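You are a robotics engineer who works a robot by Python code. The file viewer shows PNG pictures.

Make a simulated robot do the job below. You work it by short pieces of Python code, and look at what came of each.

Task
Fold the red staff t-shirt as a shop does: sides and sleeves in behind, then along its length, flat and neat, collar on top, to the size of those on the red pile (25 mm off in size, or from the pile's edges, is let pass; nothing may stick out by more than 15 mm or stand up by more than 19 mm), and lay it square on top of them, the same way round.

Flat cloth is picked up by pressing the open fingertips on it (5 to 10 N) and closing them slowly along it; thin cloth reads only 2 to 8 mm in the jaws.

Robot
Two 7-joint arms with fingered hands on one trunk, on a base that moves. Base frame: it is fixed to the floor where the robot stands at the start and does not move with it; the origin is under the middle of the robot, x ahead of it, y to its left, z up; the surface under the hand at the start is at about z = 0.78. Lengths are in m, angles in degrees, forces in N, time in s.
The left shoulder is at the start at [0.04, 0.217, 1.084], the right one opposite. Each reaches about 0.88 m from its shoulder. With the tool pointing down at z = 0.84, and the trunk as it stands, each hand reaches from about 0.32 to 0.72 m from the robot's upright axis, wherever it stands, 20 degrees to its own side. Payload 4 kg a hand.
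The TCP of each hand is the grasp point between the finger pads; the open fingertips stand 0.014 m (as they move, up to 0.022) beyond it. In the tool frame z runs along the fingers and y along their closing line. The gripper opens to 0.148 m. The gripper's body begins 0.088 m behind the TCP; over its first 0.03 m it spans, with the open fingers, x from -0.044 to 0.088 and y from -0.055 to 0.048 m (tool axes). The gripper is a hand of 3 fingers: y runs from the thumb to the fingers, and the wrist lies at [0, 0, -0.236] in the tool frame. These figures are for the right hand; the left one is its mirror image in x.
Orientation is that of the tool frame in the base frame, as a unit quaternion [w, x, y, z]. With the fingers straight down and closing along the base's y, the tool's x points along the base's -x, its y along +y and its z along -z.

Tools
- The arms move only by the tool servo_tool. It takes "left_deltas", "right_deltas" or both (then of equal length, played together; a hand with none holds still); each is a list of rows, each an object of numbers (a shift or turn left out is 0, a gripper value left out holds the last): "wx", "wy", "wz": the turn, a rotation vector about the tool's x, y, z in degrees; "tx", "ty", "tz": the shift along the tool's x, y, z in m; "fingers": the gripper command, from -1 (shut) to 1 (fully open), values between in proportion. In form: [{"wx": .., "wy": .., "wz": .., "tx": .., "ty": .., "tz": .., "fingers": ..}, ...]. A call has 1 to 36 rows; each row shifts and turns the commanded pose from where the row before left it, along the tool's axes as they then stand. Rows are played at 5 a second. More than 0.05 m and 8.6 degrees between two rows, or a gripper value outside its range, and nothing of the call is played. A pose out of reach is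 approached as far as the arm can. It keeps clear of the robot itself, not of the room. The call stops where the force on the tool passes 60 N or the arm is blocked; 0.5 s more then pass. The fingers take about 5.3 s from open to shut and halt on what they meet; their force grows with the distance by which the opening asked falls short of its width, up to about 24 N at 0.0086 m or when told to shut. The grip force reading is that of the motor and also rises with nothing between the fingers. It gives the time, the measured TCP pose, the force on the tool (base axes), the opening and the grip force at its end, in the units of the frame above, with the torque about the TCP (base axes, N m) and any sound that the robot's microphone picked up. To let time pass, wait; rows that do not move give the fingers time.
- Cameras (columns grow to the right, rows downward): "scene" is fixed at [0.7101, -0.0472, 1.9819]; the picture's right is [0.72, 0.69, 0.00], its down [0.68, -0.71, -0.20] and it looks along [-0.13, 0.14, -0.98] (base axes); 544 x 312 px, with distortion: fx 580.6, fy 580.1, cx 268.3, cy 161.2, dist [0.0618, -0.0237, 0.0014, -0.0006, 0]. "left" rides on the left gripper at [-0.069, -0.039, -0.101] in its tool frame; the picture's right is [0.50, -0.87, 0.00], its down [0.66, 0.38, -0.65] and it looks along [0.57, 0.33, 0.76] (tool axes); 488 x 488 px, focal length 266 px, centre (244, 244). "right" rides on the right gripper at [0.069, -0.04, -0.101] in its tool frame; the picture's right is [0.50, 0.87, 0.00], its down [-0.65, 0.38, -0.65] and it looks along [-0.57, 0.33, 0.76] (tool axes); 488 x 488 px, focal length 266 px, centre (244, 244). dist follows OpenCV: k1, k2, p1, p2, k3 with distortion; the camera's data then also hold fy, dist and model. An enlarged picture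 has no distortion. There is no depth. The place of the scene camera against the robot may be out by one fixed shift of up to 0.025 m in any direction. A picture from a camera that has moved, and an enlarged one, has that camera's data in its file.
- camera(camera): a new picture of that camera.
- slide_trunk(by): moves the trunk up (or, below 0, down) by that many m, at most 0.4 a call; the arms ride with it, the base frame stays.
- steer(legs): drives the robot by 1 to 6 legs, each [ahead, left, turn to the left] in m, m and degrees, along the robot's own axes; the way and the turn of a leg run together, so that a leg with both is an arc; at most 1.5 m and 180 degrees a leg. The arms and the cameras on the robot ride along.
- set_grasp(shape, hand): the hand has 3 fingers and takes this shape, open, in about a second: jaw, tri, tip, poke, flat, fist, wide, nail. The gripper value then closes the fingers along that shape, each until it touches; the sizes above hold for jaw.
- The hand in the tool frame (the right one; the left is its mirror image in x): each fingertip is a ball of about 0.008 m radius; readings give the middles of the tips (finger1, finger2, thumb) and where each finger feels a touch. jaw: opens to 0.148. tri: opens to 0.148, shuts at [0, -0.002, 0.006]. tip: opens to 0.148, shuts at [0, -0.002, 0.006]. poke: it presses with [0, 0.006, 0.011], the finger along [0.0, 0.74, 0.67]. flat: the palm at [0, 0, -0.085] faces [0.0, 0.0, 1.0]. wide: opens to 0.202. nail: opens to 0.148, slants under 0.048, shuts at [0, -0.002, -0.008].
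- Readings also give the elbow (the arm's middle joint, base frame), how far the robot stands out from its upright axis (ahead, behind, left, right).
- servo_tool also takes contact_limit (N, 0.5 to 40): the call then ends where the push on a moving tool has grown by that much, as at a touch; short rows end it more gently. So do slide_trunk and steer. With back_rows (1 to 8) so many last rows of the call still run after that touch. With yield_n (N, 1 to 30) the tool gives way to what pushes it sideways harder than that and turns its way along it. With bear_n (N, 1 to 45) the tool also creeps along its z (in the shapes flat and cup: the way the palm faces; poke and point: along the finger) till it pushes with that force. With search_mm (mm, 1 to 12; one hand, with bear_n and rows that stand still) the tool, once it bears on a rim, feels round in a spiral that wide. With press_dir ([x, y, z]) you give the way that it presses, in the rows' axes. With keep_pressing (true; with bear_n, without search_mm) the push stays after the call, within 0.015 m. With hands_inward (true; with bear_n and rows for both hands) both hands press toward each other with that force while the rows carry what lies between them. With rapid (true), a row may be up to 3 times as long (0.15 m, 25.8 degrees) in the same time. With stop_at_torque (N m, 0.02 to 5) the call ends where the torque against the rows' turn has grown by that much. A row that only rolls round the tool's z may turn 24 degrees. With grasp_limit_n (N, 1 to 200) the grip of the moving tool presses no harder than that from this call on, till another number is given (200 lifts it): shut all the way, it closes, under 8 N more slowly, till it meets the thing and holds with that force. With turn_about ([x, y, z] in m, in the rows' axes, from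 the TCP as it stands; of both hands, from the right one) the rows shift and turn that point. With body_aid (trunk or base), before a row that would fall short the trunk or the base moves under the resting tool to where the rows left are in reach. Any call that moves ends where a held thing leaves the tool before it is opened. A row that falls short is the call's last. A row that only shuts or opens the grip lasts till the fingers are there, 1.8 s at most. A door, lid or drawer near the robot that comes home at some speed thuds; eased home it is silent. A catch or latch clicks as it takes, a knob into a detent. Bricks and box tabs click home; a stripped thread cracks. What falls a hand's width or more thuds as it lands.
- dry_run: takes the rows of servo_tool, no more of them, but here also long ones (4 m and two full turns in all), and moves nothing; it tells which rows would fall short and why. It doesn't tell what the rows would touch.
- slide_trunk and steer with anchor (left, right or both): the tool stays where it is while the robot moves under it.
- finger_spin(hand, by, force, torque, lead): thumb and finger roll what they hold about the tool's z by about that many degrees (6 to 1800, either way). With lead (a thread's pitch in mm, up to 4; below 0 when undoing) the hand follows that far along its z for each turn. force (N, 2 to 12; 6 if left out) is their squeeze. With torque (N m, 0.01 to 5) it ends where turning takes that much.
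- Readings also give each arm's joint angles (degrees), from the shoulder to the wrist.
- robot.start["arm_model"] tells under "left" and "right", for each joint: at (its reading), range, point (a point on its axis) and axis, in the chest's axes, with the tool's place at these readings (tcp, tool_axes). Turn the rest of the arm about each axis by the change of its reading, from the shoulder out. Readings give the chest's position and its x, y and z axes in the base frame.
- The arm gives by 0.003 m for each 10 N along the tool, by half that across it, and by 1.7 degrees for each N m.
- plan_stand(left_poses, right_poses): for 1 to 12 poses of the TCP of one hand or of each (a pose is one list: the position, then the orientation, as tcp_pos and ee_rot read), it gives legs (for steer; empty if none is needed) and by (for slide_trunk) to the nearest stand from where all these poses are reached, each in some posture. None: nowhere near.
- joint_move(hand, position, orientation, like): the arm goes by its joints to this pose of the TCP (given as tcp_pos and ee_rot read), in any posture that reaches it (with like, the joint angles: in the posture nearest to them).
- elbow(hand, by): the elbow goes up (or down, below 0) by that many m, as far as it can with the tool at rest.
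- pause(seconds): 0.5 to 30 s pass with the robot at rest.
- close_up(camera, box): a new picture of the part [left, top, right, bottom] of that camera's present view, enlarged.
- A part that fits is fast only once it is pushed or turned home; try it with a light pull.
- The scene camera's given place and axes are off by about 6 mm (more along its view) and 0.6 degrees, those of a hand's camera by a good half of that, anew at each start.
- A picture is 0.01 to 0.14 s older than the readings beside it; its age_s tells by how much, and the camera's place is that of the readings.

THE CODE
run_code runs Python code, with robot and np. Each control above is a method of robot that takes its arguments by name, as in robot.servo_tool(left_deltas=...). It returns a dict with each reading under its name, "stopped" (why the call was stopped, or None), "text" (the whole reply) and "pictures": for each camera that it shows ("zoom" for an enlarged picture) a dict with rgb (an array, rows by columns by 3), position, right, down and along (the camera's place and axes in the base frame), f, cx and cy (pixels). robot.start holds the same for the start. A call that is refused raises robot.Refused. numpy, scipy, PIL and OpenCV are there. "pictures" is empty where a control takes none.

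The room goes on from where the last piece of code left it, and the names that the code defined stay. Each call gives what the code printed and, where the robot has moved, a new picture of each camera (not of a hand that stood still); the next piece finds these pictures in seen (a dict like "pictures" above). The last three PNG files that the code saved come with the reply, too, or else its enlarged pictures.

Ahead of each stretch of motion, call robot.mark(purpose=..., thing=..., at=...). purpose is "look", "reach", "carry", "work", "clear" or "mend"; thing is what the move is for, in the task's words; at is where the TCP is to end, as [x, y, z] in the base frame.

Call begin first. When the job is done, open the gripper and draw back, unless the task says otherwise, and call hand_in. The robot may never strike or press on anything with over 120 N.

Request:
begin()

```text
The code runs in /workdir/runs/start0.
t: 0.0
left_tcp_pos: [0.5664, 0.2523, 1.0994]
left_ee_rot: [0.0, 0.001, 1.0, 0.0]
left_wrist_force: [0.0, 0.0, 0.0]
left_torque: [0.0, 0.0, 0.0]
left_grip_width: 0.1479
left_grasp_force: 0.0
left_shape: jaw
left_fingertips: [[-0.0714, 0.0416, 0.0063], [0.0717, 0.0411, 0.0066], [-0.0001, -0.0821, 0.0065]]
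left_joint angles: [127.1, 28.6, -114.7, 63.4, -102.5, 124.1, -102.9]
left_elbow: [0.314, 0.367, 1.275]
right_tcp_pos: [0.4269, -0.1487, 1.0464]
right_ee_rot: [-0.001, 0.0, 1.0, 0.0]
right_wrist_force: [0.0, 0.0, 0.0]
right_torque: [0.0, 0.0, 0.0]
right_grip_width: 0.1479
right_grasp_force: 0.1
right_shape: jaw
right_fingertips: [[0.0704, 0.0411, 0.0061], [-0.0714, 0.041, 0.0062], [-0.0001, -0.0821, 0.0062]]
right_joint angles: [109.7, 34.7, -78.4, 107.1, -117.4, 134.8, 117.1]
right_elbow: [0.337, -0.4, 1.196]
trunk travel left (down, up): [-0.253, 0.252]
robot x, y, heading: [0.0013, 0.0013, -0.1]
stands out: [0.66, 0.28, 0.45, 0.47]
chest position: [0.0051, 0.0001, 1.0828]
chest axes: [[1.0, 0.0, -0.0047], [0.0, 1.0, -0.0001], [0.0047, 0.0001, 1.0]]
at 0 s; pictures: scene, right, left
```

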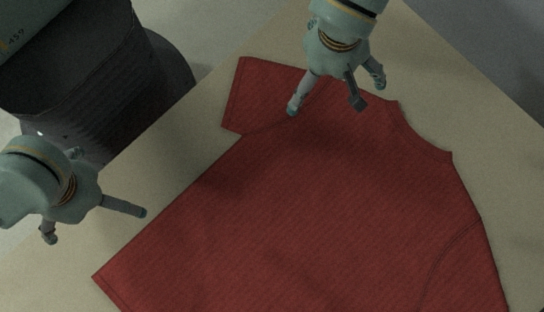

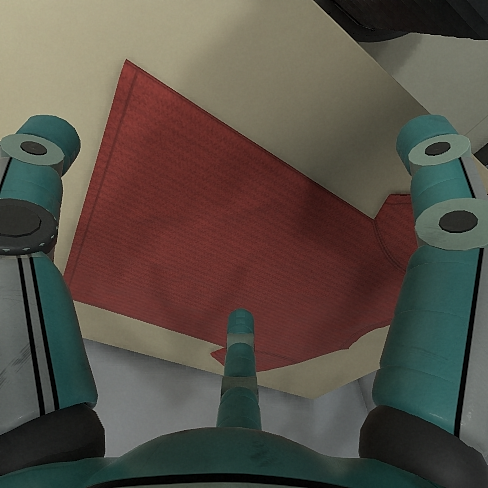

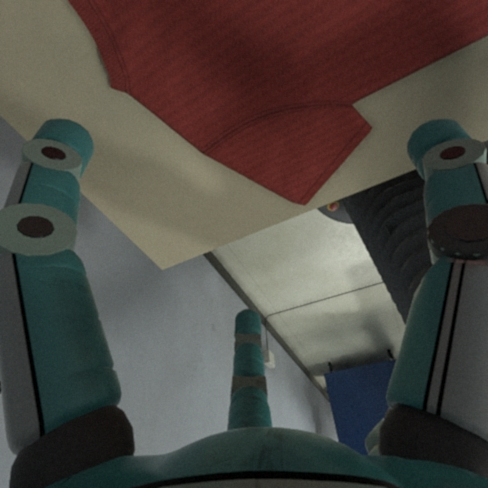

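```python
import numpy as np, cv2, json
from PIL import Image
s=robot.start
print(s.keys())
for k,v in s['pictures'].items():
    print(k,{kk:(vv if kk!='rgb' else vv.shape) for kk,vv in v.items()})
print(s['arm_model'])
print(s['text'])
print([m for m in dir(robot) if not m.startswith('_')])
```

```text
dict_keys(['stopped', 'text', 't', 'left_tcp_pos', 'left_ee_rot', 'left_wrist_force', 'left_torque', 'left_grip_width', 'left_grasp_force', 'left_shape', 'left_fingertips', 'left_joint angles', 'left_elbow', 'right_tcp_pos', 'right_ee_rot', 'right_wrist_force', 'right_torque', 'right_grip_width', 'right_grasp_force', 'right_shape', 'right_fingertips', 'right_joint angles', 'right_elbow', 'trunk travel left (down, up)', 'robot x, y, heading', 'stands out', 'chest position', 'chest axes', 'pictures', 'arm_model'])
scene {'position': array([ 0.7101, -0.0472,  1.9819]), 'right': array([0.724 , 0.6898, 0.    ]), 'down': array([ 0.6765, -0.7101, -0.1953]), 'along': array([-0.1347,  0.1414, -0.9807]), 'f': 580.6, 'cx': 268.3, 'cy': 161.2, 'fy': 580.1, 'dist': array([ 0.0618, -0.0237,  0.0014, -0.0006,  0.    ]), 'model': 'radial', 'age_s': 0.102, 'rgb': (312, 544, 3)}
right {'position': array([ 0.3584, -0.1898,  1.1476]), 'right': array([-5.005e-01,  8.657e-01,  2.000e-04]), 'down': array([0.6562, 0.3793, 0.6523]), 'along': array([ 0.5646,  0.3266, -0.758 ]), 'f': 266.0, 'cx': 244.0, 'cy': 244.0, 'age_s': 0.03, 'rgb': (488, 488, 3)}
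left {'position': array([0.6346, 0.2126, 1.2004]), 'right': array([-0.5008, -0.8655,  0.0025]), 'down': array([-0.6542,  0.3803,  0.6537]), 'along': array([-0.5667,  0.3257, -0.7567]), 'f': 266.0, 'cx': 244.0, 'cy': 244.0, 'age_s': 0.042, 'rgb': (488, 488, 3)}
{'left': {'at': [127.14, 28.6, -114.72, 63.43, -102.48, 124.06, -102.9], 'range': [[-66.0, 170.0], [-23.0, 147.0], [-147.0, 147.0], [2.0, 144.0], [-164.0, 164.0], [-164.0, 164.0], [-172.0, 172.0]], 'point': [[0.0349, 0.1463, 0.001], [0.0349, 0.2164, 0.001], [0.1113, 0.2689, 0.0595], [0.3076, 0.3673, 0.1938], [0.3937, 0.3465, 0.2249], [0.5539, 0.2522, 0.2585], [0.5544, 0.2521, 0.2035]], 'axis': [[0.0, -1.0, -0.0001], [-0.6076, -0.0001, 0.7943], [-0.6974, -0.4786, -0.5335], [0.3929, 0.3672, -0.8431], [-0.8481, 0.4992, -0.1778], [-0.197, 0.8445, 0.4979], [-0.0091, 0.0006, 1.0]], 'slides': [False, False, False, False, False, False, False], 'tcp': [0.556, 0.252, 0.0228], 'tool_axes': [[-1.0, 0.001, -0.0091], [0.001, 1.0, -0.0006], [0.0091, -0.0006, -1.0]]}, 'right': {'at': [109.66, 34.65, -78.37, 107.06, -117.43, 134.8, 117.1], 'range': [[-66.0, 170.0], [-23.0, 147.0], [-147.0, 147.0], [2.0, 144.0], [-164.0, 164.0], [-164.0, 164.0], [-172.0, 172.0]], 'point': [[0.0349, -0.1466, 0.001], [0.0349, -0.2167, 0.001], [0.1196, -0.279, 0.0317], [0.331, -0.4002, 0.1147], [0.3757, -0.3261, 0.1511], [0.415, -0.1491, 0.2041], [0.4155, -0.1491, 0.1491]], 'axis': [[0.0, -1.0, -0.0001], [0.3409, 0.0001, -0.9401], [0.7734, -0.5686, 0.2803], [-0.4416, -0.1659, 0.8817], [0.208, 0.937, 0.2805], [-0.3906, 0.771, -0.5029], [0.0083, 0.0006, -1.0]], 'slides': [False, False, False, False, False, False, False], 'tcp': [0.417, -0.149, -0.0316], 'tool_axes': [[-1.0, -0.0004, -0.0083], [-0.0004, 1.0, 0.0006], [0.0083, 0.0006, -1.0]]}}
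t: 0.0
left_tcp_pos: [0.5664, 0.2523, 1.0994]
left_ee_rot: [0.0, 0.001, 1.0, 0.0]
left_wrist_force: [0.0, 0.0, 0.0]
left_torque: [0.0, 0.0, 0.0]
left_grip_width: 0.1479
left_grasp_force: 0.0
left_shape: jaw
left_fingertips: [[-0.0714, 0.0416, 0.0063], [0.0717, 0.0411, 0.0066], [-0.0001, -0.0821, 0.0065]]
left_joint angles: [127.1, 28.6, -114.7, 63.4, -102.5, 124.1, -102.9]
left_elbow: [0.314, 0.367, 1.275]
right_tcp_pos: [0.4269, -0.1487, 1.0464]
right_ee_rot: [-0.001, 0.0, 1.0, 0.0]
right_wrist_force: [0.0, 0.0, 0.0]
right_torque: [0.0, 0.0, 0.0]
right_grip_width: 0.1479
right_grasp_force: 0.1
right_shape: jaw
right_fingertips: [[0.0704, 0.0411, 0.0061], [-0.0714, 0.041, 0.0062], [-0.0001, -0.0821, 0.0062]]
right_joint angles: [109.7, 34.7, -78.4, 107.1, -117.4, 134.8, 117.1]
right_elbow: [0.337, -0.4, 1.196]
trunk travel left (down, up): [-0.253, 0.252]
robot x, y, heading: [0.0013, 0.0013, -0.1]
stands out: [0.66, 0.28, 0.45, 0.47]
chest position: [0.0051, 0.0001, 1.0828]
chest axes: [[1.0, 0.0, -0.0047], [0.0, 1.0, -0.0001], [0.0047, 0.0001, 1.0]]
['Refused', 'start']
at 0 s; pictures: none, as the robot has not moved
```

```python
def proj(cam,P):
    P=np.asarray(P,float); d=P-np.asarray(cam['position'])
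    x=d@np.asarray(cam['right']); y=d@np.asarray(cam['down']); z=d@np.asarray(cam['along'])
    z=np.where(z<1e-3,1e-3,z)
    x=x/z;y=y/z
    if 'dist' in cam and cam['dist'] is not None:
        k1,k2,p1,p2,k3=cam['dist']; r2=x*x+y*y
        r2c=np.minimum(r2,1.0)
        rad=1+k1*r2c+k2*r2c**2+k3*r2c**3
        x,y=x*rad+2*p1*x*y+p2*(r2+2*x*x), y*rad+p1*(r2+2*y*y)+2*p2*x*y
    return np.stack([cam['f']*x+cam['cx'], cam.get('fy',cam['f'])*y+cam['cy']],-1)
def ray(cam,uv):
    uv=np.asarray(uv,float).reshape(-1,2)
    K=np.array([[cam['f'],0,cam['cx']],[0,cam.get('fy',cam['f']),cam['cy']],[0,0,1]])
    dist=np.asarray(cam['dist']) if cam.get('dist') is not None else np.zeros(5)
    n=cv2.undistortPoints(uv.reshape(-1,1,2),K,dist).reshape(-1,2)
    return n[:,:1]*np.asarray(cam['right'])+n[:,1:]*np.asarray(cam['down'])+np.asarray(cam['along'])
def unproj(cam,uv,z=0.78):
    r=ray(cam,uv); p=np.asarray(cam['position'])
    t=(z-p[2])/r[:,2]
    return p+r*t[:,None]
def topmap(cam,xr=(0.1,1.3),yr=(-0.8,0.8),z=0.78,res=0.0015,grid=0.1):
    # picture: up = +x, left = +y
    xs=np.arange(xr[1],xr[0],-res); ys=np.arange(yr[1],yr[0],-res)
    X,Y=np.meshgrid(xs,ys,indexing='ij')
    P=np.stack([X,Y,np.full_like(X,z)],-1)
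    uv=proj(cam,P).astype(np.float32)
    im=cv2.remap(cam['rgb'],uv[...,0],uv[...,1],cv2.INTER_CUBIC,borderValue=(0,0,40))
    im=np.ascontiguousarray(im)
    if grid:
        ov=im.copy()
        for gx in np.arange(np.ceil(xr[0]/grid)*grid,xr[1],grid):
            r=int(round((xr[1]-gx)/res)); cv2.line(ov,(0,r),(im.shape[1],r),(255,255,255),1)
        for gy in np.arange(np.ceil(yr[0]/grid)*grid,yr[1],grid):
            c=int(round((yr[1]-gy)/res)); cv2.line(ov,(c,0),(c,im.shape[0]),(255,255,255),1)
        im=cv2.addWeighted(im,0.8,ov,0.2,0)
        for gx in np.arange(np.ceil(xr[0]/grid)*grid,xr[1],grid):
            r=int(round((xr[1]-gx)/res)); cv2.putText(im,'%.2f'%gx,(2,r-2),cv2.FONT_HERSHEY_SIMPLEX,0.4,(255,255,0),1)
        for gy in np.arange(np.ceil(yr[0]/grid)*grid,yr[1],grid):
            c=int(round((yr[1]-gy)/res)); cv2.putText(im,'%.2f'%gy,(c+2,12),cv2.FONT_HERSHEY_SIMPLEX,0.4,(255,255,0),1)
    return im
def save(im,n): Image.fromarray(np.asarray(im)).save(n)
def bright(im,g=0.7): return (255*(im/255.)**g).astype(np.uint8)
for k in ['scene','right','left']:
    save(bright(topmap(s['pictures'][k])),f'map_{k}.png')
```

```text
at 0 s; pictures: map_scene.png, map_right.png, map_left.png
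```

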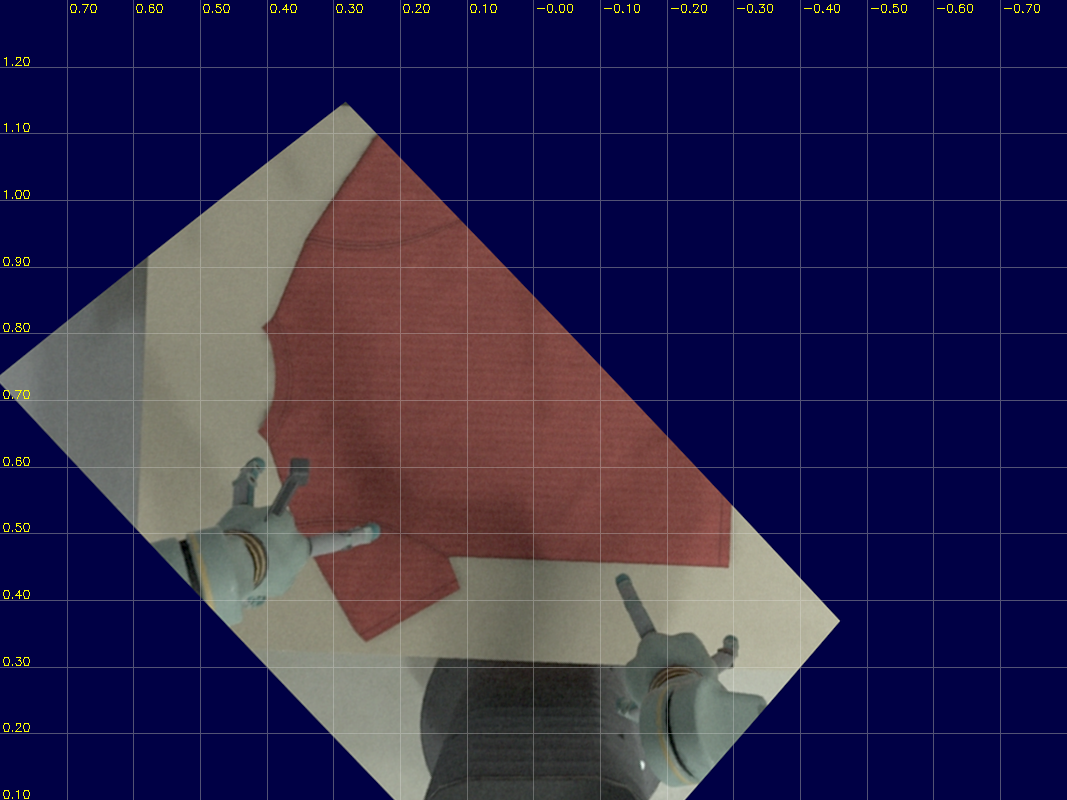

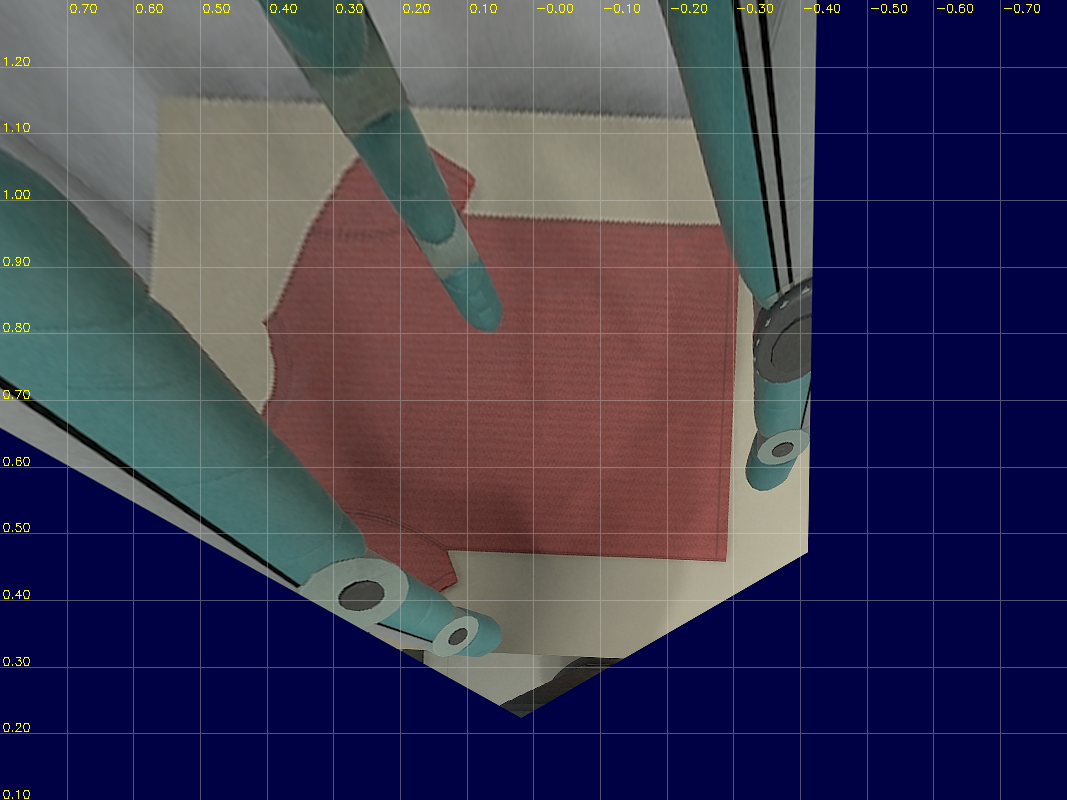

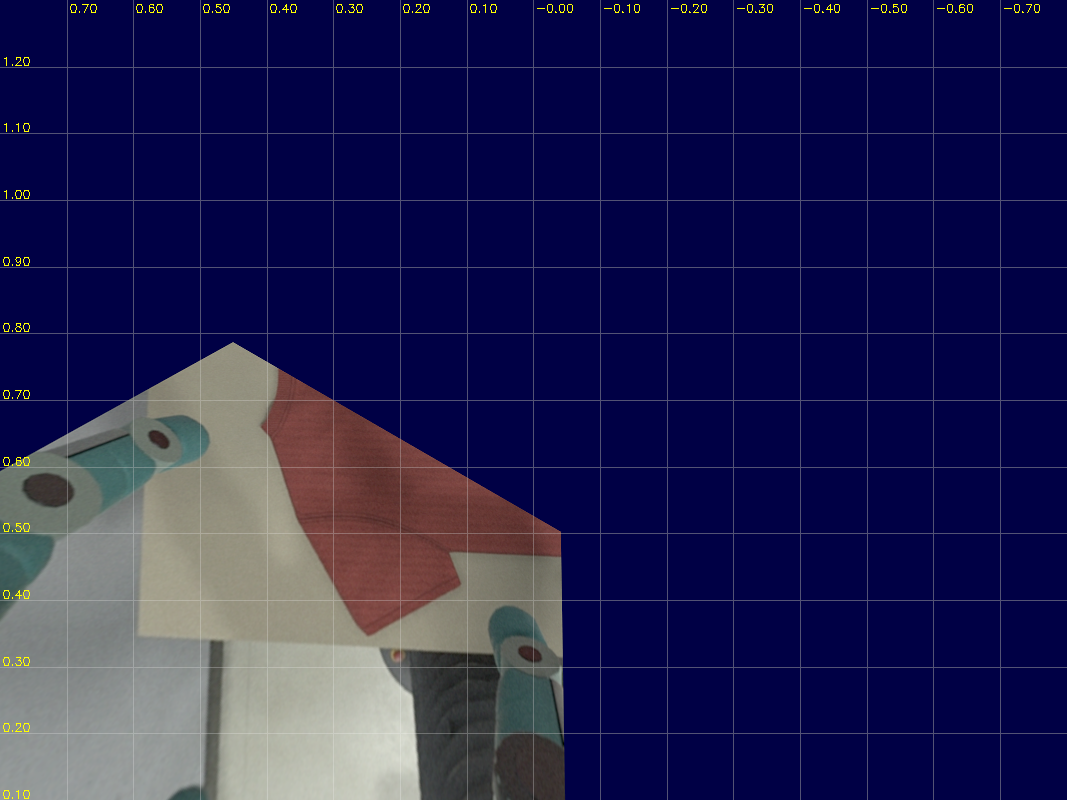

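```python
r=robot.close_up(camera='scene',box=[360,70,500,210]); z1=r['pictures']['zoom']; save(bright(z1['rgb'],0.6),'z1.png')
r=robot.close_up(camera='left',box=[40,0,200,160]); z2=r['pictures']['zoom']; save(bright(z2['rgb'],0.6),'z2.png')
r=robot.close_up(camera='left',box=[200,180,488,468]); z3=r['pictures']['zoom']; save(bright(z3['rgb'],0.6),'z3.png')
print(z1['rgb'].shape, {k:v for k,v in z1.items() if k!='rgb'})
```

```text
(314, 544, 3) {'position': array([ 0.7101, -0.0472,  1.9819]), 'right': array([0.724 , 0.6898, 0.    ]), 'down': array([ 0.6765, -0.7101, -0.1953]), 'along': array([-0.1347,  0.1414, -0.9807]), 'f': 1302.1, 'cx': -85.5, 'cy': 204.3, 'age_s': 0.102}
at 0 s; pictures: z1.png, z2.png, z3.png
```

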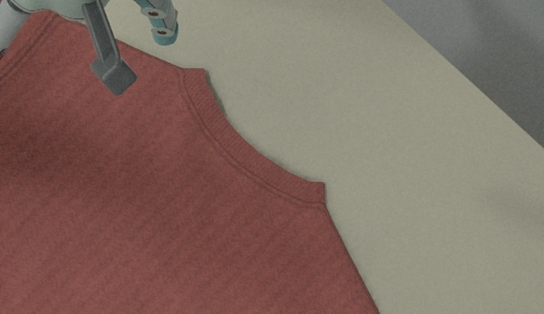

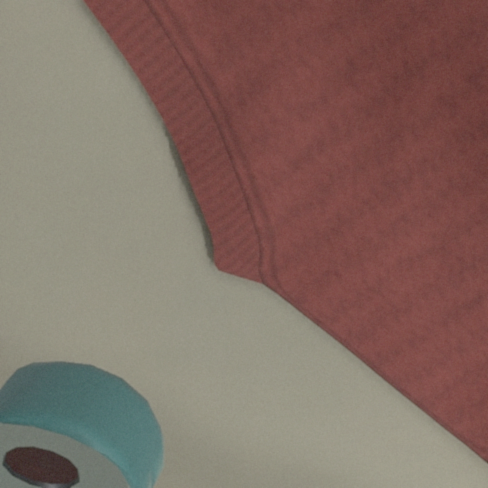

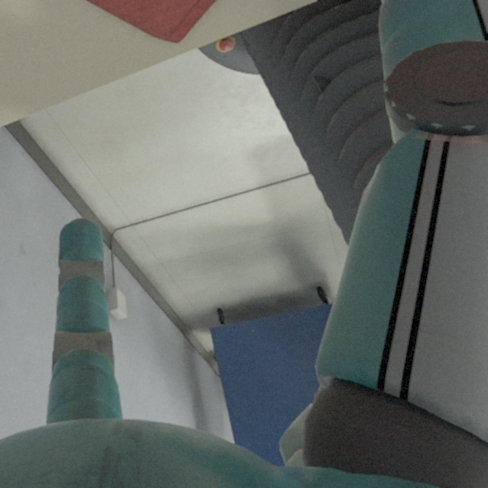

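```python
from scipy.spatial.transform import Rotation as Rot, Slerp
def q2R(q): return Rot.from_quat([q[1],q[2],q[3],q[0]])
def R2q(R):
    q=R.as_quat(); return [float(q[3]),float(q[0]),float(q[1]),float(q[2])]
R0=q2R([0,0,1,0])
def ori(yaw=0,tilt=0,tilt_dir=0):
    # yaw about base z; tilt: fingers lean toward horizontal direction tilt_dir (deg, base frame)
    R=Rot.from_euler('z',yaw,degrees=True)*R0
    if tilt:
        d=np.array([np.cos(np.radians(tilt_dir)),np.sin(np.radians(tilt_dir)),0])
        ax=np.cross([0,0,-1],d)
        R=Rot.from_rotvec(ax*np.radians(tilt))*R
    return R
last=dict(robot.start)
def upd(r):
    for k,v in r.items():
        if k!='pictures': last[k]=v
    return r
def pose(h): return np.array(last[h+'_tcp_pos'],float), q2R(last[h+'_ee_rot'])
def rows_from(p0,Ra,poses,fing=None):
    rows=[];p=np.array(p0,float);R=Ra
    for i,(pn,Rn) in enumerate(poses):
        t=R.inv().apply(np.array(pn)-p); w=np.degrees((R.inv()*Rn).as_rotvec())
        row=dict(tx=float(t[0]),ty=float(t[1]),tz=float(t[2]),wx=float(w[0]),wy=float(w[1]),wz=float(w[2]))
        if fing is not None:
            f=fing[i] if hasattr(fing,'__len__') else fing
            if f is not None: row['fingers']=float(f)
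        rows.append(row); p=np.array(pn,float);R=Rn
    return rows
def interp(p0,Ra,p1,Rb,n,smooth=False):
    sl=Slerp([0,1],Rot.concatenate([Ra,Rb])); out=[]
    for i in range(1,n+1):
        t=i/n
        if smooth: t=0.5*t+0.5*(3*t*t-2*t**3)
        out.append((np.array(p0)+(np.array(p1)-np.array(p0))*t, sl(t)))
    return out
p,R=pose('right')
for yaw in [-60,-90]:
    for tgt in [[0.45,-0.3,1.15],[0.5,-0.35,1.2]]:
        rows=rows_from(p,R,interp(p,R,tgt,ori(yaw),12))
        print(yaw,tgt,robot.dry_run(right_deltas=rows)['text'])
L=s['pictures']['left']
print('floor/wall left',unproj(L,[[207,255],[270,325],[325,385]],0.0))
print('table',unproj(L,[[163,269],[318,208]],0.78))
```

```text
-60 [0.45, -0.3, 1.15] every row is in reach
right fingertips at the last pose, as now bent (base frame): [[0.449, -0.218, 1.145], [0.52, -0.341, 1.145], [0.378, -0.341, 1.145]]
-60 [0.5, -0.35, 1.2] every row is in reach
right fingertips at the last pose, as now bent (base frame): [[0.499, -0.268, 1.195], [0.57, -0.391, 1.195], [0.428, -0.391, 1.195]]
-90 [0.45, -0.3, 1.15] every row is in reach
right fingertips at the last pose, as now bent (base frame): [[0.49, -0.229, 1.145], [0.49, -0.371, 1.145], [0.367, -0.3, 1.144]]
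-90 [0.5, -0.35, 1.2] every row is in reach
right fingertips at the last pose, as now bent (base frame): [[0.539, -0.279, 1.195], [0.539, -0.421, 1.195], [0.416, -0.35, 1.195]]
floor/wall left [[-0.22719254  0.97198665  0.        ]
 [-1.12027238  0.98123085  0.        ]
 [-2.490721    0.98583669  0.        ]]
table [[0.34728452 0.59009991 0.78      ]
 [0.32720267 0.22925352 0.78      ]]
at 0 s; pictures: scene
```

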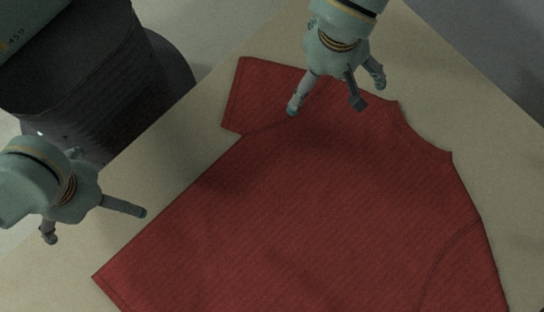

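```python
p,R=pose('right')
tgt=[0.48,-0.28,1.15]
robot.mark(purpose='look',thing='red pile',at=tgt)
r=upd(robot.servo_tool(right_deltas=rows_from(p,R,interp(p,R,tgt,ori(-80),12,True))))
print(r['text'])
```

```text
t: 3.6
left_tcp_pos: [0.5665, 0.2522, 1.0993]
left_ee_rot: [-0.001, 0.001, 1.0, 0.0]
left_wrist_force: [-0.3, -0.2, 0.2]
left_torque: [0.03, -0.05, 0.0]
left_grip_width: 0.1479
left_grasp_force: 0.1
left_shape: jaw
left_fingertips: [[-0.0714, 0.0416, 0.0063], [0.0717, 0.0411, 0.0066], [-0.0001, -0.0821, 0.0065]]
left_joint angles: [127.0, 28.6, -114.7, 63.4, -102.5, 124.0, -102.9]
left_elbow: [0.314, 0.368, 1.275]
right_tcp_pos: [0.4784, -0.2794, 1.1509]
right_ee_rot: [0.002, 0.643, 0.766, 0.0]
right_wrist_force: [-0.3, 0.0, 0.0]
right_torque: [0.01, -0.05, -0.02]
right_grip_width: 0.1479
right_grasp_force: 0.0
right_shape: jaw
right_fingertips: [[0.0704, 0.0411, 0.0061], [-0.0714, 0.041, 0.0062], [-0.0001, -0.0821, 0.0062]]
right_joint angles: [127.2, 40.8, -93.5, 80.6, -128.7, 152.5, 150.5]
right_elbow: [0.277, -0.433, 1.262]
right joints allow a turn about the tool's z of: [30.0, -330.0]
trunk travel left (down, up): [-0.253, 0.252]
robot x, y, heading: [0.0013, 0.0013, -0.1]
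stands out: [0.66, 0.28, 0.45, 0.5]
chest position: [0.005, -0.0003, 1.0835]
chest axes: [[1.0, 0.0, -0.0046], [0.0, 1.0, 0.0002], [0.0046, -0.0002, 1.0]]
at 4 s; pictures: scene, right
```

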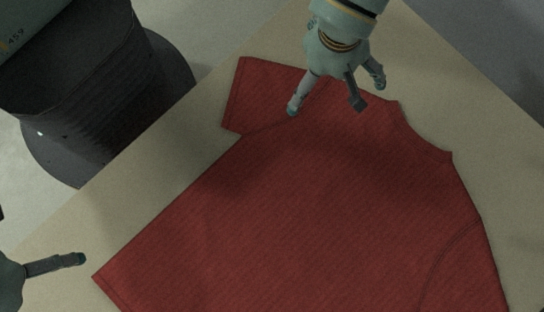

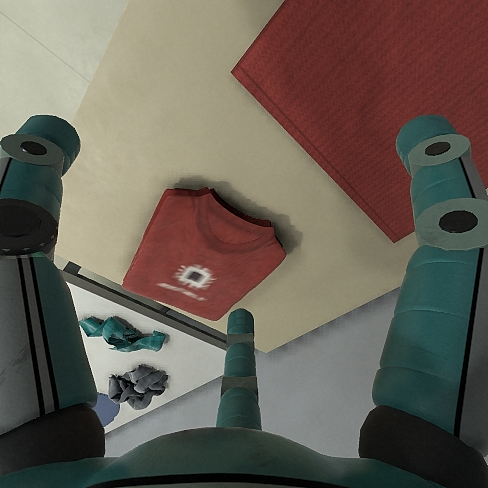

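```python
look1=seen['right']
r=robot.close_up(camera='right',box=[110,160,310,360]); zp=r['pictures']['zoom']; save(bright(zp['rgb'],0.7),'zp.png')
save(bright(topmap(look1,xr=(0.1,1.4),yr=(-1.5,0.1))),'m1.png')
save(bright(topmap(zp,xr=(0.35,0.85),yr=(-0.95,-0.4),z=0.81,res=0.0006,grid=0.05)),'m2.png')
```

```text
at 4 s; pictures: zp.png, m1.png, m2.png
```

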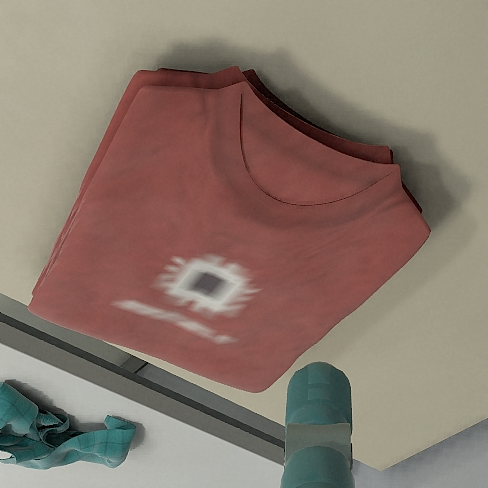

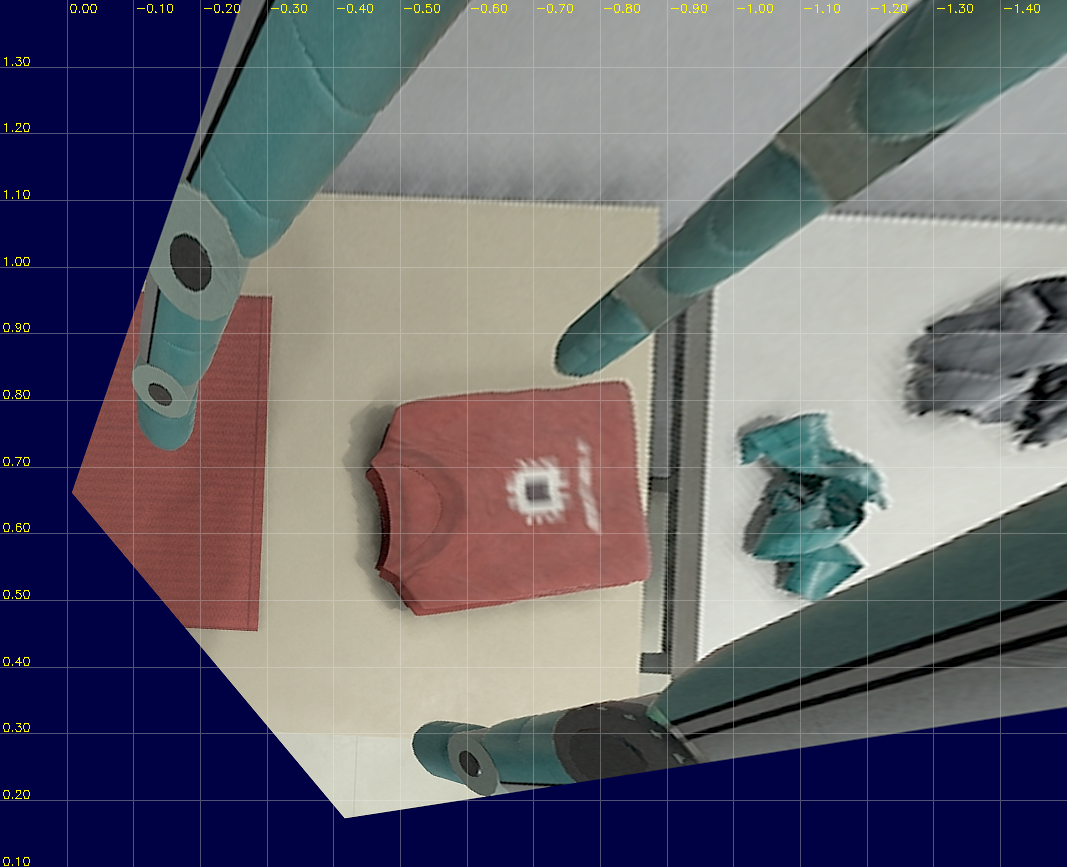

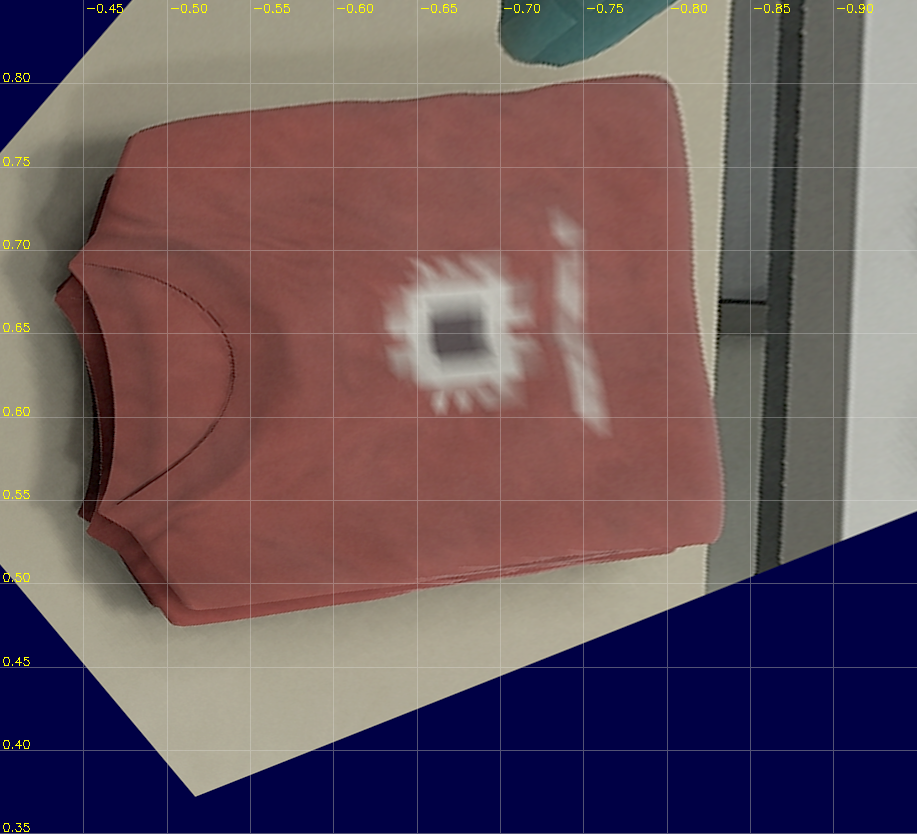

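```python
import time,os
print(os.cpu_count())
r=robot.close_up(camera='right',box=[200,0,488,288]); zh=r['pictures']['zoom']
save(bright(zh['rgb'],0.7),'zh.png')
r=robot.close_up(camera='scene',box=[0,0,260,200]); zb=r['pictures']['zoom']; save(bright(zb['rgb'],0.5),'zb.png')
sc0=robot.camera(camera='scene')['pictures']['scene']
save(bright(topmap(sc0,xr=(0.25,1.15),yr=(-0.4,0.5),res=0.001,grid=0.05)),'m1.png')
```

```text
2
at 4 s; pictures: zh.png, zb.png, m1.png
```

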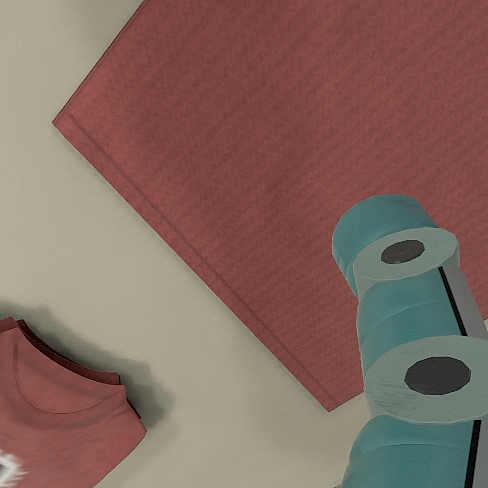

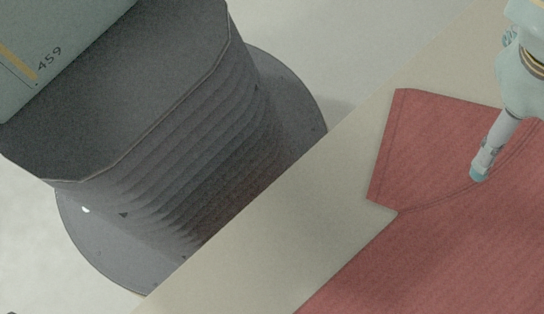

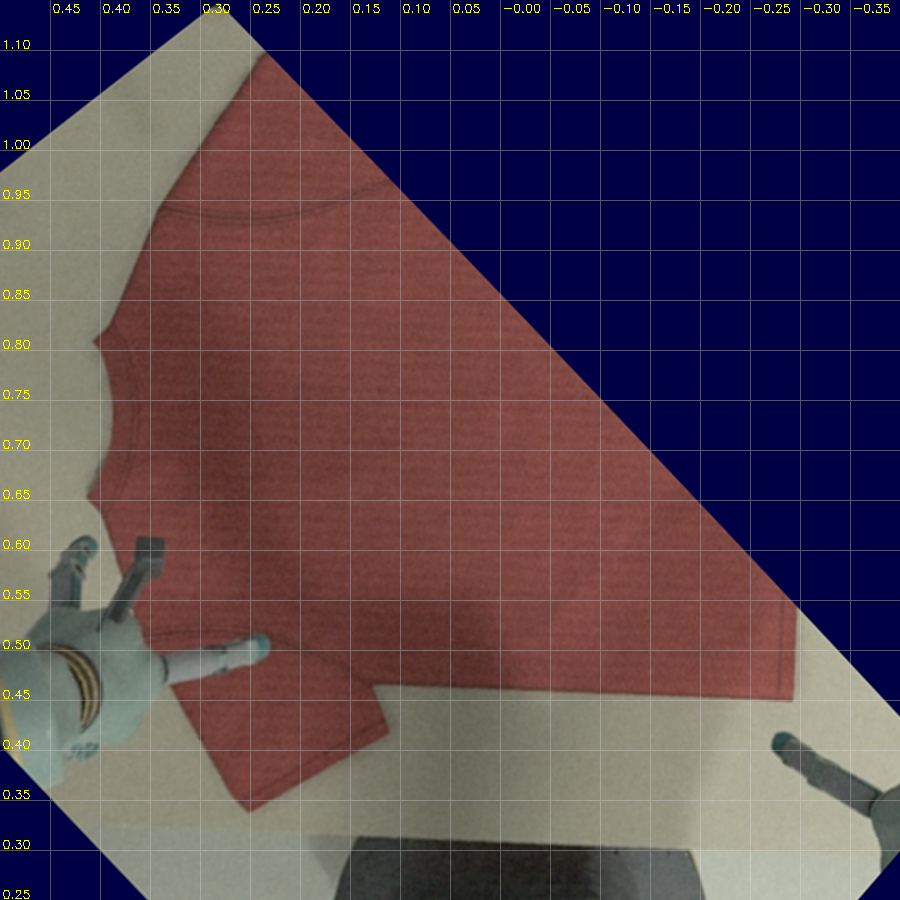

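```python
def redmask(im):
    f=im.astype(float); 
    return ((f[...,0]-f[...,1])/(f[...,0]+f[...,1]+8)>0.16)
def polyfit_cam(cam,eps=2.0,z=0.78,minA=2000):
    m=redmask(cv2.GaussianBlur(cam['rgb'],(3,3),0)).astype(np.uint8)
    cs,_=cv2.findContours(m,cv2.RETR_EXTERNAL,cv2.CHAIN_APPROX_NONE)
    for c in cs:
        if cv2.contourArea(c)<minA: continue
        a=cv2.approxPolyDP(c,eps,True).reshape(-1,2)
        W=unproj(cam,a,z)
        print('contour'); 
        for u,w in zip(a,W): print('  ',u,np.round(w[:2],4))
for n,c in [('scene',sc0),('left',s['pictures']['left']),('right0',s['pictures']['right']),('look1',look1)]:
    print(n); polyfit_cam(c)
def tri(obs):
    A=np.zeros((3,3));b=np.zeros(3)
    for cam,uv in obs:
        d=ray(cam,[uv])[0]; d/=np.linalg.norm(d); M=np.eye(3)-np.outer(d,d); A+=M; b+=M@np.asarray(cam['position'])
    X=np.linalg.solve(A,b)
    return X,[np.round(proj(c,X)-np.array(uv),1) for c,uv in obs]
print(tri([(s['pictures']['right'],(125.5,58.5)),(look1,(231,72))]))
print(tri([(s['pictures']['right'],(374,219)),(s['pictures']['left'],(352,104))]))
```

```text
scene
contour
   [ 92 276] [ 0.4506 -0.2895]
   [121 311] [ 0.5426 -0.2965]
   [507 311] [1.0966 0.2335]
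   [481 220] [0.946  0.3383]
   [452 164] [0.828  0.3877]
   [451 153] [0.8113 0.4044]
   [433 146] [0.7743 0.39  ]
   [420 137] [0.7417 0.386 ]
   [408 125] [0.7062 0.3885]
   [396 101] [0.6526 0.4111]
   [387 101] [0.6386 0.3978]
   [359  89] [0.5771 0.3766]
   [366 106] [0.6135 0.3585]
   [357 112] [0.6084 0.3353]
   [347 101] [0.5764 0.3387]
   [349  94] [0.569  0.3534]
   [345  83] [0.546  0.3659]
   [328  75] [0.5071 0.3539]
   [319  77] [0.496  0.3371]
   [304  98] [0.5048 0.2799]
   [298 113] [0.5183 0.2465]
   [290 117] [0.512  0.2282]
   [285 112] [0.4966 0.2289]
   [286 103] [0.4844 0.245 ]
   [305  70] [0.4631 0.3279]
   [253  57] [0.3605 0.2714]
   [239  58] [0.3399 0.2486]
   [221 122] [0.4128 0.1183]
   [222 127] [0.4221 0.1119]
   [239 133] [0.4575 0.1274]
   [241 137] [0.4667 0.1241]
left
contour
   [69  0] [0.7469 0.3817]
   [97 44] [0.7025 0.3869]
   [112  87] [0.6596 0.4077]
   [129  93] [0.6425 0.3928]
   [205 154] [0.5177 0.3518]
   [274 192] [0.3991 0.2857]
   [302 204] [0.3505 0.2519]
   [310 199] [0.3531 0.2352]
   [370 130] [0.4221 0.1122]
   [370 126] [0.428  0.1109]
   [352 106] [0.4692 0.127 ]
   [353 102] [0.4737 0.1243]
   [487  35] [ 0.4655 -0.0406]
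   [487   0] [ 0.5029 -0.0401]
right0
contour
   [126  60] [ 0.4595 -0.287 ]
   [ 63 276] [ 0.8907 -0.3071]
   [ 73 299] [ 0.9612 -0.2792]
   [220 344] [0.9724 0.0906]
   [223 347] [0.9826 0.1048]
   [211 355] [1.0398 0.0958]
   [222 364] [1.0734 0.148 ]
   [227 316] [0.8479 0.0466]
   [235 308] [0.8106 0.0478]
   [244 307] [0.797  0.0639]
   [254 316] [0.8158 0.1022]
   [257 370] [1.0551 0.2593]
   [282 366] [0.9946 0.3104]
   [346 348] [0.8184 0.4   ]
   [367 331] [0.7282 0.3846]
   [388 324] [0.6797 0.4053]
   [393 315] [0.6477 0.385 ]
   [407 261] [0.5123 0.2626]
   [417 247] [0.4791 0.248 ]
   [409 194] [0.413 0.141]
   [390 194] [0.4279 0.1152]
   [376 216] [0.4683 0.1287]
   [371 219] [0.4768 0.1262]
look1
contour
   [166 189] [ 0.478  -0.5242]
   [145 230] [ 0.493  -0.6472]
   [122 286] [ 0.5332 -0.8672]
   [195 314] [ 0.7582 -0.8496]
   [217 319] [ 0.8255 -0.828 ]
   [279 264] [ 0.8008 -0.5301]
   [285 252] [ 0.7827 -0.4915]
   [268 220] [ 0.6859 -0.4487]
   [256 219] [ 0.6641 -0.4635]
   [238 211] [ 0.6211 -0.4726]
   [221 199] [ 0.5758 -0.4721]
   [213 189] [ 0.5498 -0.4639]
contour
   [231  71] [ 0.4542 -0.284 ]
   [394 242] [ 0.9542 -0.3055]
   [413 230] [ 0.9539 -0.2593]
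   [409 196] [ 0.8636 -0.221 ]
   [410 176] [ 0.8231 -0.1975]
   [394 145] [ 0.7444 -0.1857]
   [400 127] [ 0.7239 -0.163 ]
   [409 119] [ 0.7234 -0.1467]
   [429 113] [ 0.7396 -0.1209]
   [445 116] [ 0.7644 -0.1061]
   [459 133] [ 0.8108 -0.1029]
   [469 138] [ 0.833  -0.0954]
   [471 157] [ 0.8723 -0.107 ]
   [484 186] [ 0.955  -0.1146]
   [487 187] [ 0.962  -0.1116]
   [487   0] [ 0.6618 -0.0076]
   [284   0] [ 0.4588 -0.1777]
(array([ 0.45381481, -0.28288283,  0.79747732]), [array([0.3, 0.3]), array([-0.3,  0.1])])
(array([0.47321512, 0.12712846, 0.78386311]), [array([-0.1,  0. ]), array([-0. ,  0.1])])
at 4 s; pictures: none, as the robot has not moved
```

```python
r=robot.close_up(camera='scene',box=[0,0,210,120]); c1=r['pictures']['zoom']
r=robot.close_up(camera='scene',box=[0,85,210,205]); c2=r['pictures']['zoom']
save(np.vstack([cv2.resize(bright(c['rgb'],0.45),None,fx=1.8,fy=1.8,interpolation=cv2.INTER_CUBIC) for c in (c1,c2)]),'z1.png')
r=robot.close_up(camera='left',box=[300,150,440,290]); c3=r['pictures']['zoom']; save(bright(c3['rgb'],0.5),'z2.png')
im=s['pictures']['right']['rgb'][0:140,290:488]; save(cv2.resize(bright(im,0.5),None,fx=4,fy=4,interpolation=cv2.INTER_CUBIC),'z3.png')
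for z in [0.1,0.2,0.3,0.4]:
    P=unproj(zb,[[248,43],[300,78],[327,130],[56,200],[80,255],[140,294]],z); print(z,np.round(np.linalg.norm(P[:,:2],axis=1),3))
for z in [0.6,0.7,0.8,0.9]:
    P=unproj(zb,[[48,181],[80,181],[108,166],[160,117],[215,65],[231,30],[226,3]],z); print(z,np.round(P[:,:2],3).tolist())
```

```text
0.1 [0.327 0.296 0.265 0.339 0.317 0.279]
0.2 [0.288 0.275 0.263 0.3   0.294 0.277]
0.3 [0.253 0.26  0.267 0.265 0.276 0.279]
0.4 [0.224 0.252 0.275 0.236 0.265 0.287]
0.6 [[-0.005, -0.19], [0.031, -0.156], [0.045, -0.109], [0.045, 0.003], [0.044, 0.124], [0.019, 0.184], [-0.021, 0.211]]
0.7 [[0.047, -0.18], [0.08, -0.148], [0.093, -0.104], [0.093, -0.001], [0.093, 0.112], [0.069, 0.167], [0.032, 0.192]]
0.8 [[0.098, -0.17], [0.13, -0.14], [0.141, -0.1], [0.141, -0.004], [0.141, 0.099], [0.119, 0.15], [0.085, 0.173]]
0.9 [[0.15, -0.159], [0.179, -0.132], [0.189, -0.096], [0.189, -0.008], [0.189, 0.087], [0.169, 0.134], [0.138, 0.155]]
at 4 s; pictures: z1.png, z2.png, z3.png
```

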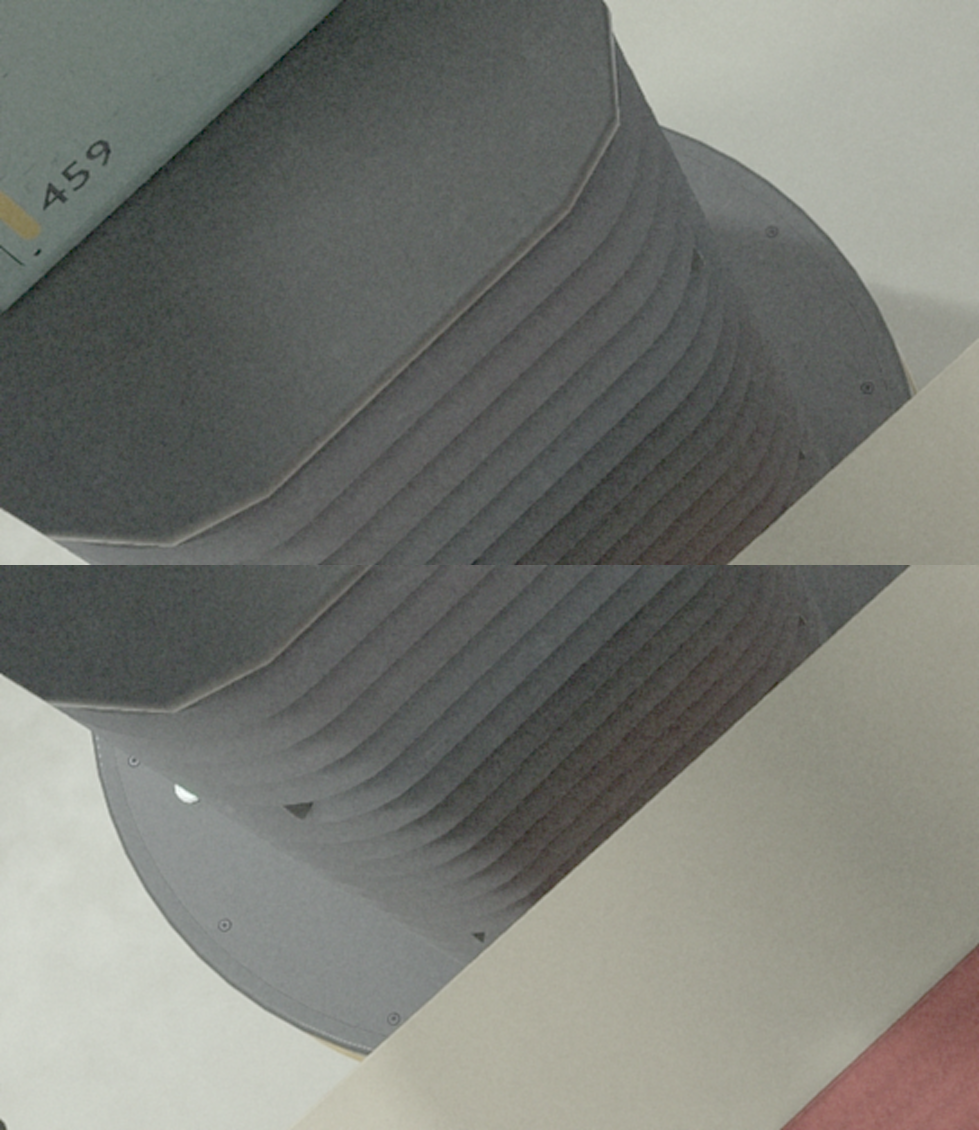

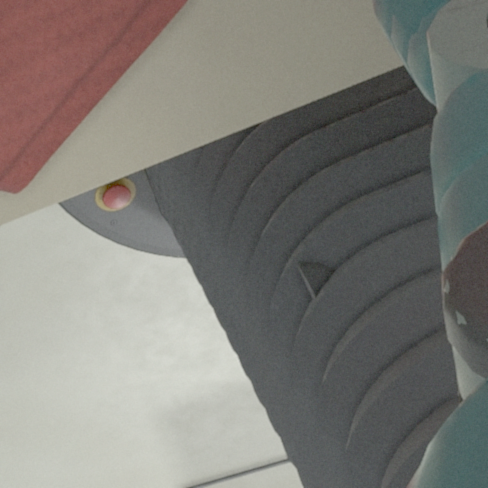

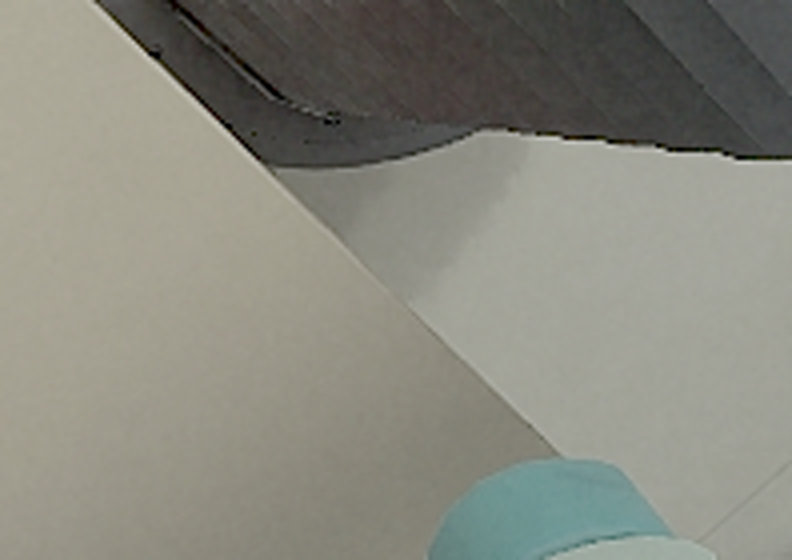

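```python
print(tri([(c1,(697/1.8,262/1.8)),(c3,(315,278))]))
print(tri([(c1,(802/1.8,456/1.8)),(c3,(315,278))]))
# arm model
AM=robot.start['arm_model']
def fk(h,q):
    m=AM[h]; R=np.eye(3); t=np.zeros(3); pts=[]
    for i in range(7):
        a=np.array(m['axis'][i]); a/=np.linalg.norm(a); p=np.array(m['point'][i])
        pts.append(R@p+t)
        Ri=Rot.from_rotvec(a*np.radians(q[i]-m['at'][i])).as_matrix()
        t=R@(p-Ri@p)+t; R=R@Ri
    return R@np.array(m['tcp'])+t, R@np.array(m['tool_axes']).T, np.array(pts)
C=np.array(last['chest position']); CA=np.array(last['chest axes']).T
p,Rm,pts=fk('right',last['right_joint angles']); print(CA@p+C,last['right_tcp_pos'], np.round(CA@pts[3]+C,3))
for h in ['left','right']:
    m=AM[h]; print(h,[round(float(np.degrees(np.arccos(np.dot(m['axis'][i],m['axis'][i+1])))),1) for i in range(6)])
    best=max((np.linalg.norm(fk(h,[0,0,0,e,0,0,0])[2][5]-fk(h,[0,0,0,e,0,0,0])[2][1]),e) for e in range(2,144,2)); print(best)
# reach tests
for h,y in [('left',0.22),('right',-0.22)]:
  p,R=pose(h)
  for yaw in [90,-90]:
    for x in [0.2,0.25,0.3,0.62,0.66,0.68,0.7]:
        t=robot.plan_stand(**{h+'_poses':[[x,y,0.80]+R2q(ori(yaw))]})
        print(h,yaw,x,t['text'][:150].replace('\n',' | '))
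```

```text
(array([0.19264764, 0.11959763, 0.76849378]), [array([-0.1,  0.7]), array([-0.7,  0.7])])
(array([0.30845657, 0.10942326, 0.85819675]), [array([ 13.3, -43.7]), array([ 58.7, -62.7])])
[ 0.47333268 -0.27993201  1.15354039] [0.4784, -0.2794, 1.1509] [ 0.277 -0.433  1.262]
left [90.0, 90.0, 90.0, 90.0, 60.0, 60.0]
(np.float64(0.6459304025401925), 10)
right [90.0, 90.0, 90.0, 90.0, 60.0, 60.0]
(np.float64(0.6458811356214338), 10)
left 90 0.2 legs: [[-0.075, 0.0, 0.0]] | by: 0.1
left 90 0.25 legs: [[-0.075, 0.0, 0.0]] | by: 0.0
left 90 0.3 legs: [] | by: 0.1
left 90 0.62 legs: [[0.075, 0.0, 0.0]] | by: 0.0
left 90 0.66 legs: [[0.075, 0.0, 0.0], [0.0, 0.0, -15.0]] | by: -0.1
left 90 0.68 legs: [[0.075, 0.0, 0.0], [0.0, 0.0, -15.0]] | by: -0.1
left 90 0.7 legs: [[0.075, 0.0, 0.0], [0.0, 0.0, -30.0]] | by: -0.1
left -90 0.2 legs: [[-0.075, 0.0, 0.0]] | by: 0.1
left -90 0.25 legs: [[-0.075, 0.0, 0.0]] | by: 0.0
left -90 0.3 legs: [] | by: 0.1
left -90 0.62 legs: [[0.075, 0.0, 0.0]] | by: 0.0
left -90 0.66 legs: [[0.075, 0.0, 0.0], [0.0, 0.0, -15.0]] | by: -0.1
left -90 0.68 legs: [[0.075, 0.0, 0.0], [0.0, 0.0, -15.0]] | by: -0.1
left -90 0.7 legs: [[0.075, 0.0, 0.0], [0.0, 0.0, -30.0]] | by: -0.1
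right 90 0.2 legs: [[-0.075, 0.0, 0.0]] | by: 0.1
right 90 0.25 legs: [[-0.075, 0.0, 0.0]] | by: 0.0
right 90 0.3 legs: [] | by: 0.1
right 90 0.62 legs: [[0.075, 0.0, 0.0]] | by: 0.0
right 90 0.66 legs: [[0.075, 0.0, 0.0], [0.0, 0.0, 15.0]] | by: -0.1
right 90 0.68 legs: [[0.075, 0.0, 0.0], [0.0, 0.0, 15.0]] | by: -0.1
right 90 0.7 legs: [[0.075, 0.0, 0.0], [0.0, 0.0, 30.0]] | by: -0.1
right -90 0.2 legs: [[-0.075, 0.0, 0.0]] | by: 0.1
right -90 0.25 legs: [[-0.075, 0.0, 0.0]] | by: 0.0
right -90 0.3 legs: [] | by: 0.1
right -90 0.62 legs: [[0.075, 0.0, 0.0]] | by: 0.0
right -90 0.66 legs: [[0.075, 0.0, 0.0], [0.0, 0.0, 15.0]] | by: -0.1
right -90 0.68 legs: [[0.075, 0.0, 0.0], [0.0, 0.0, 15.0]] | by: -0.1
right -90 0.7 legs: [[0.075, 0.0, 0.0], [0.0, 0.0, 30.0]] | by: -0.1
at 4 s; pictures: scene
```

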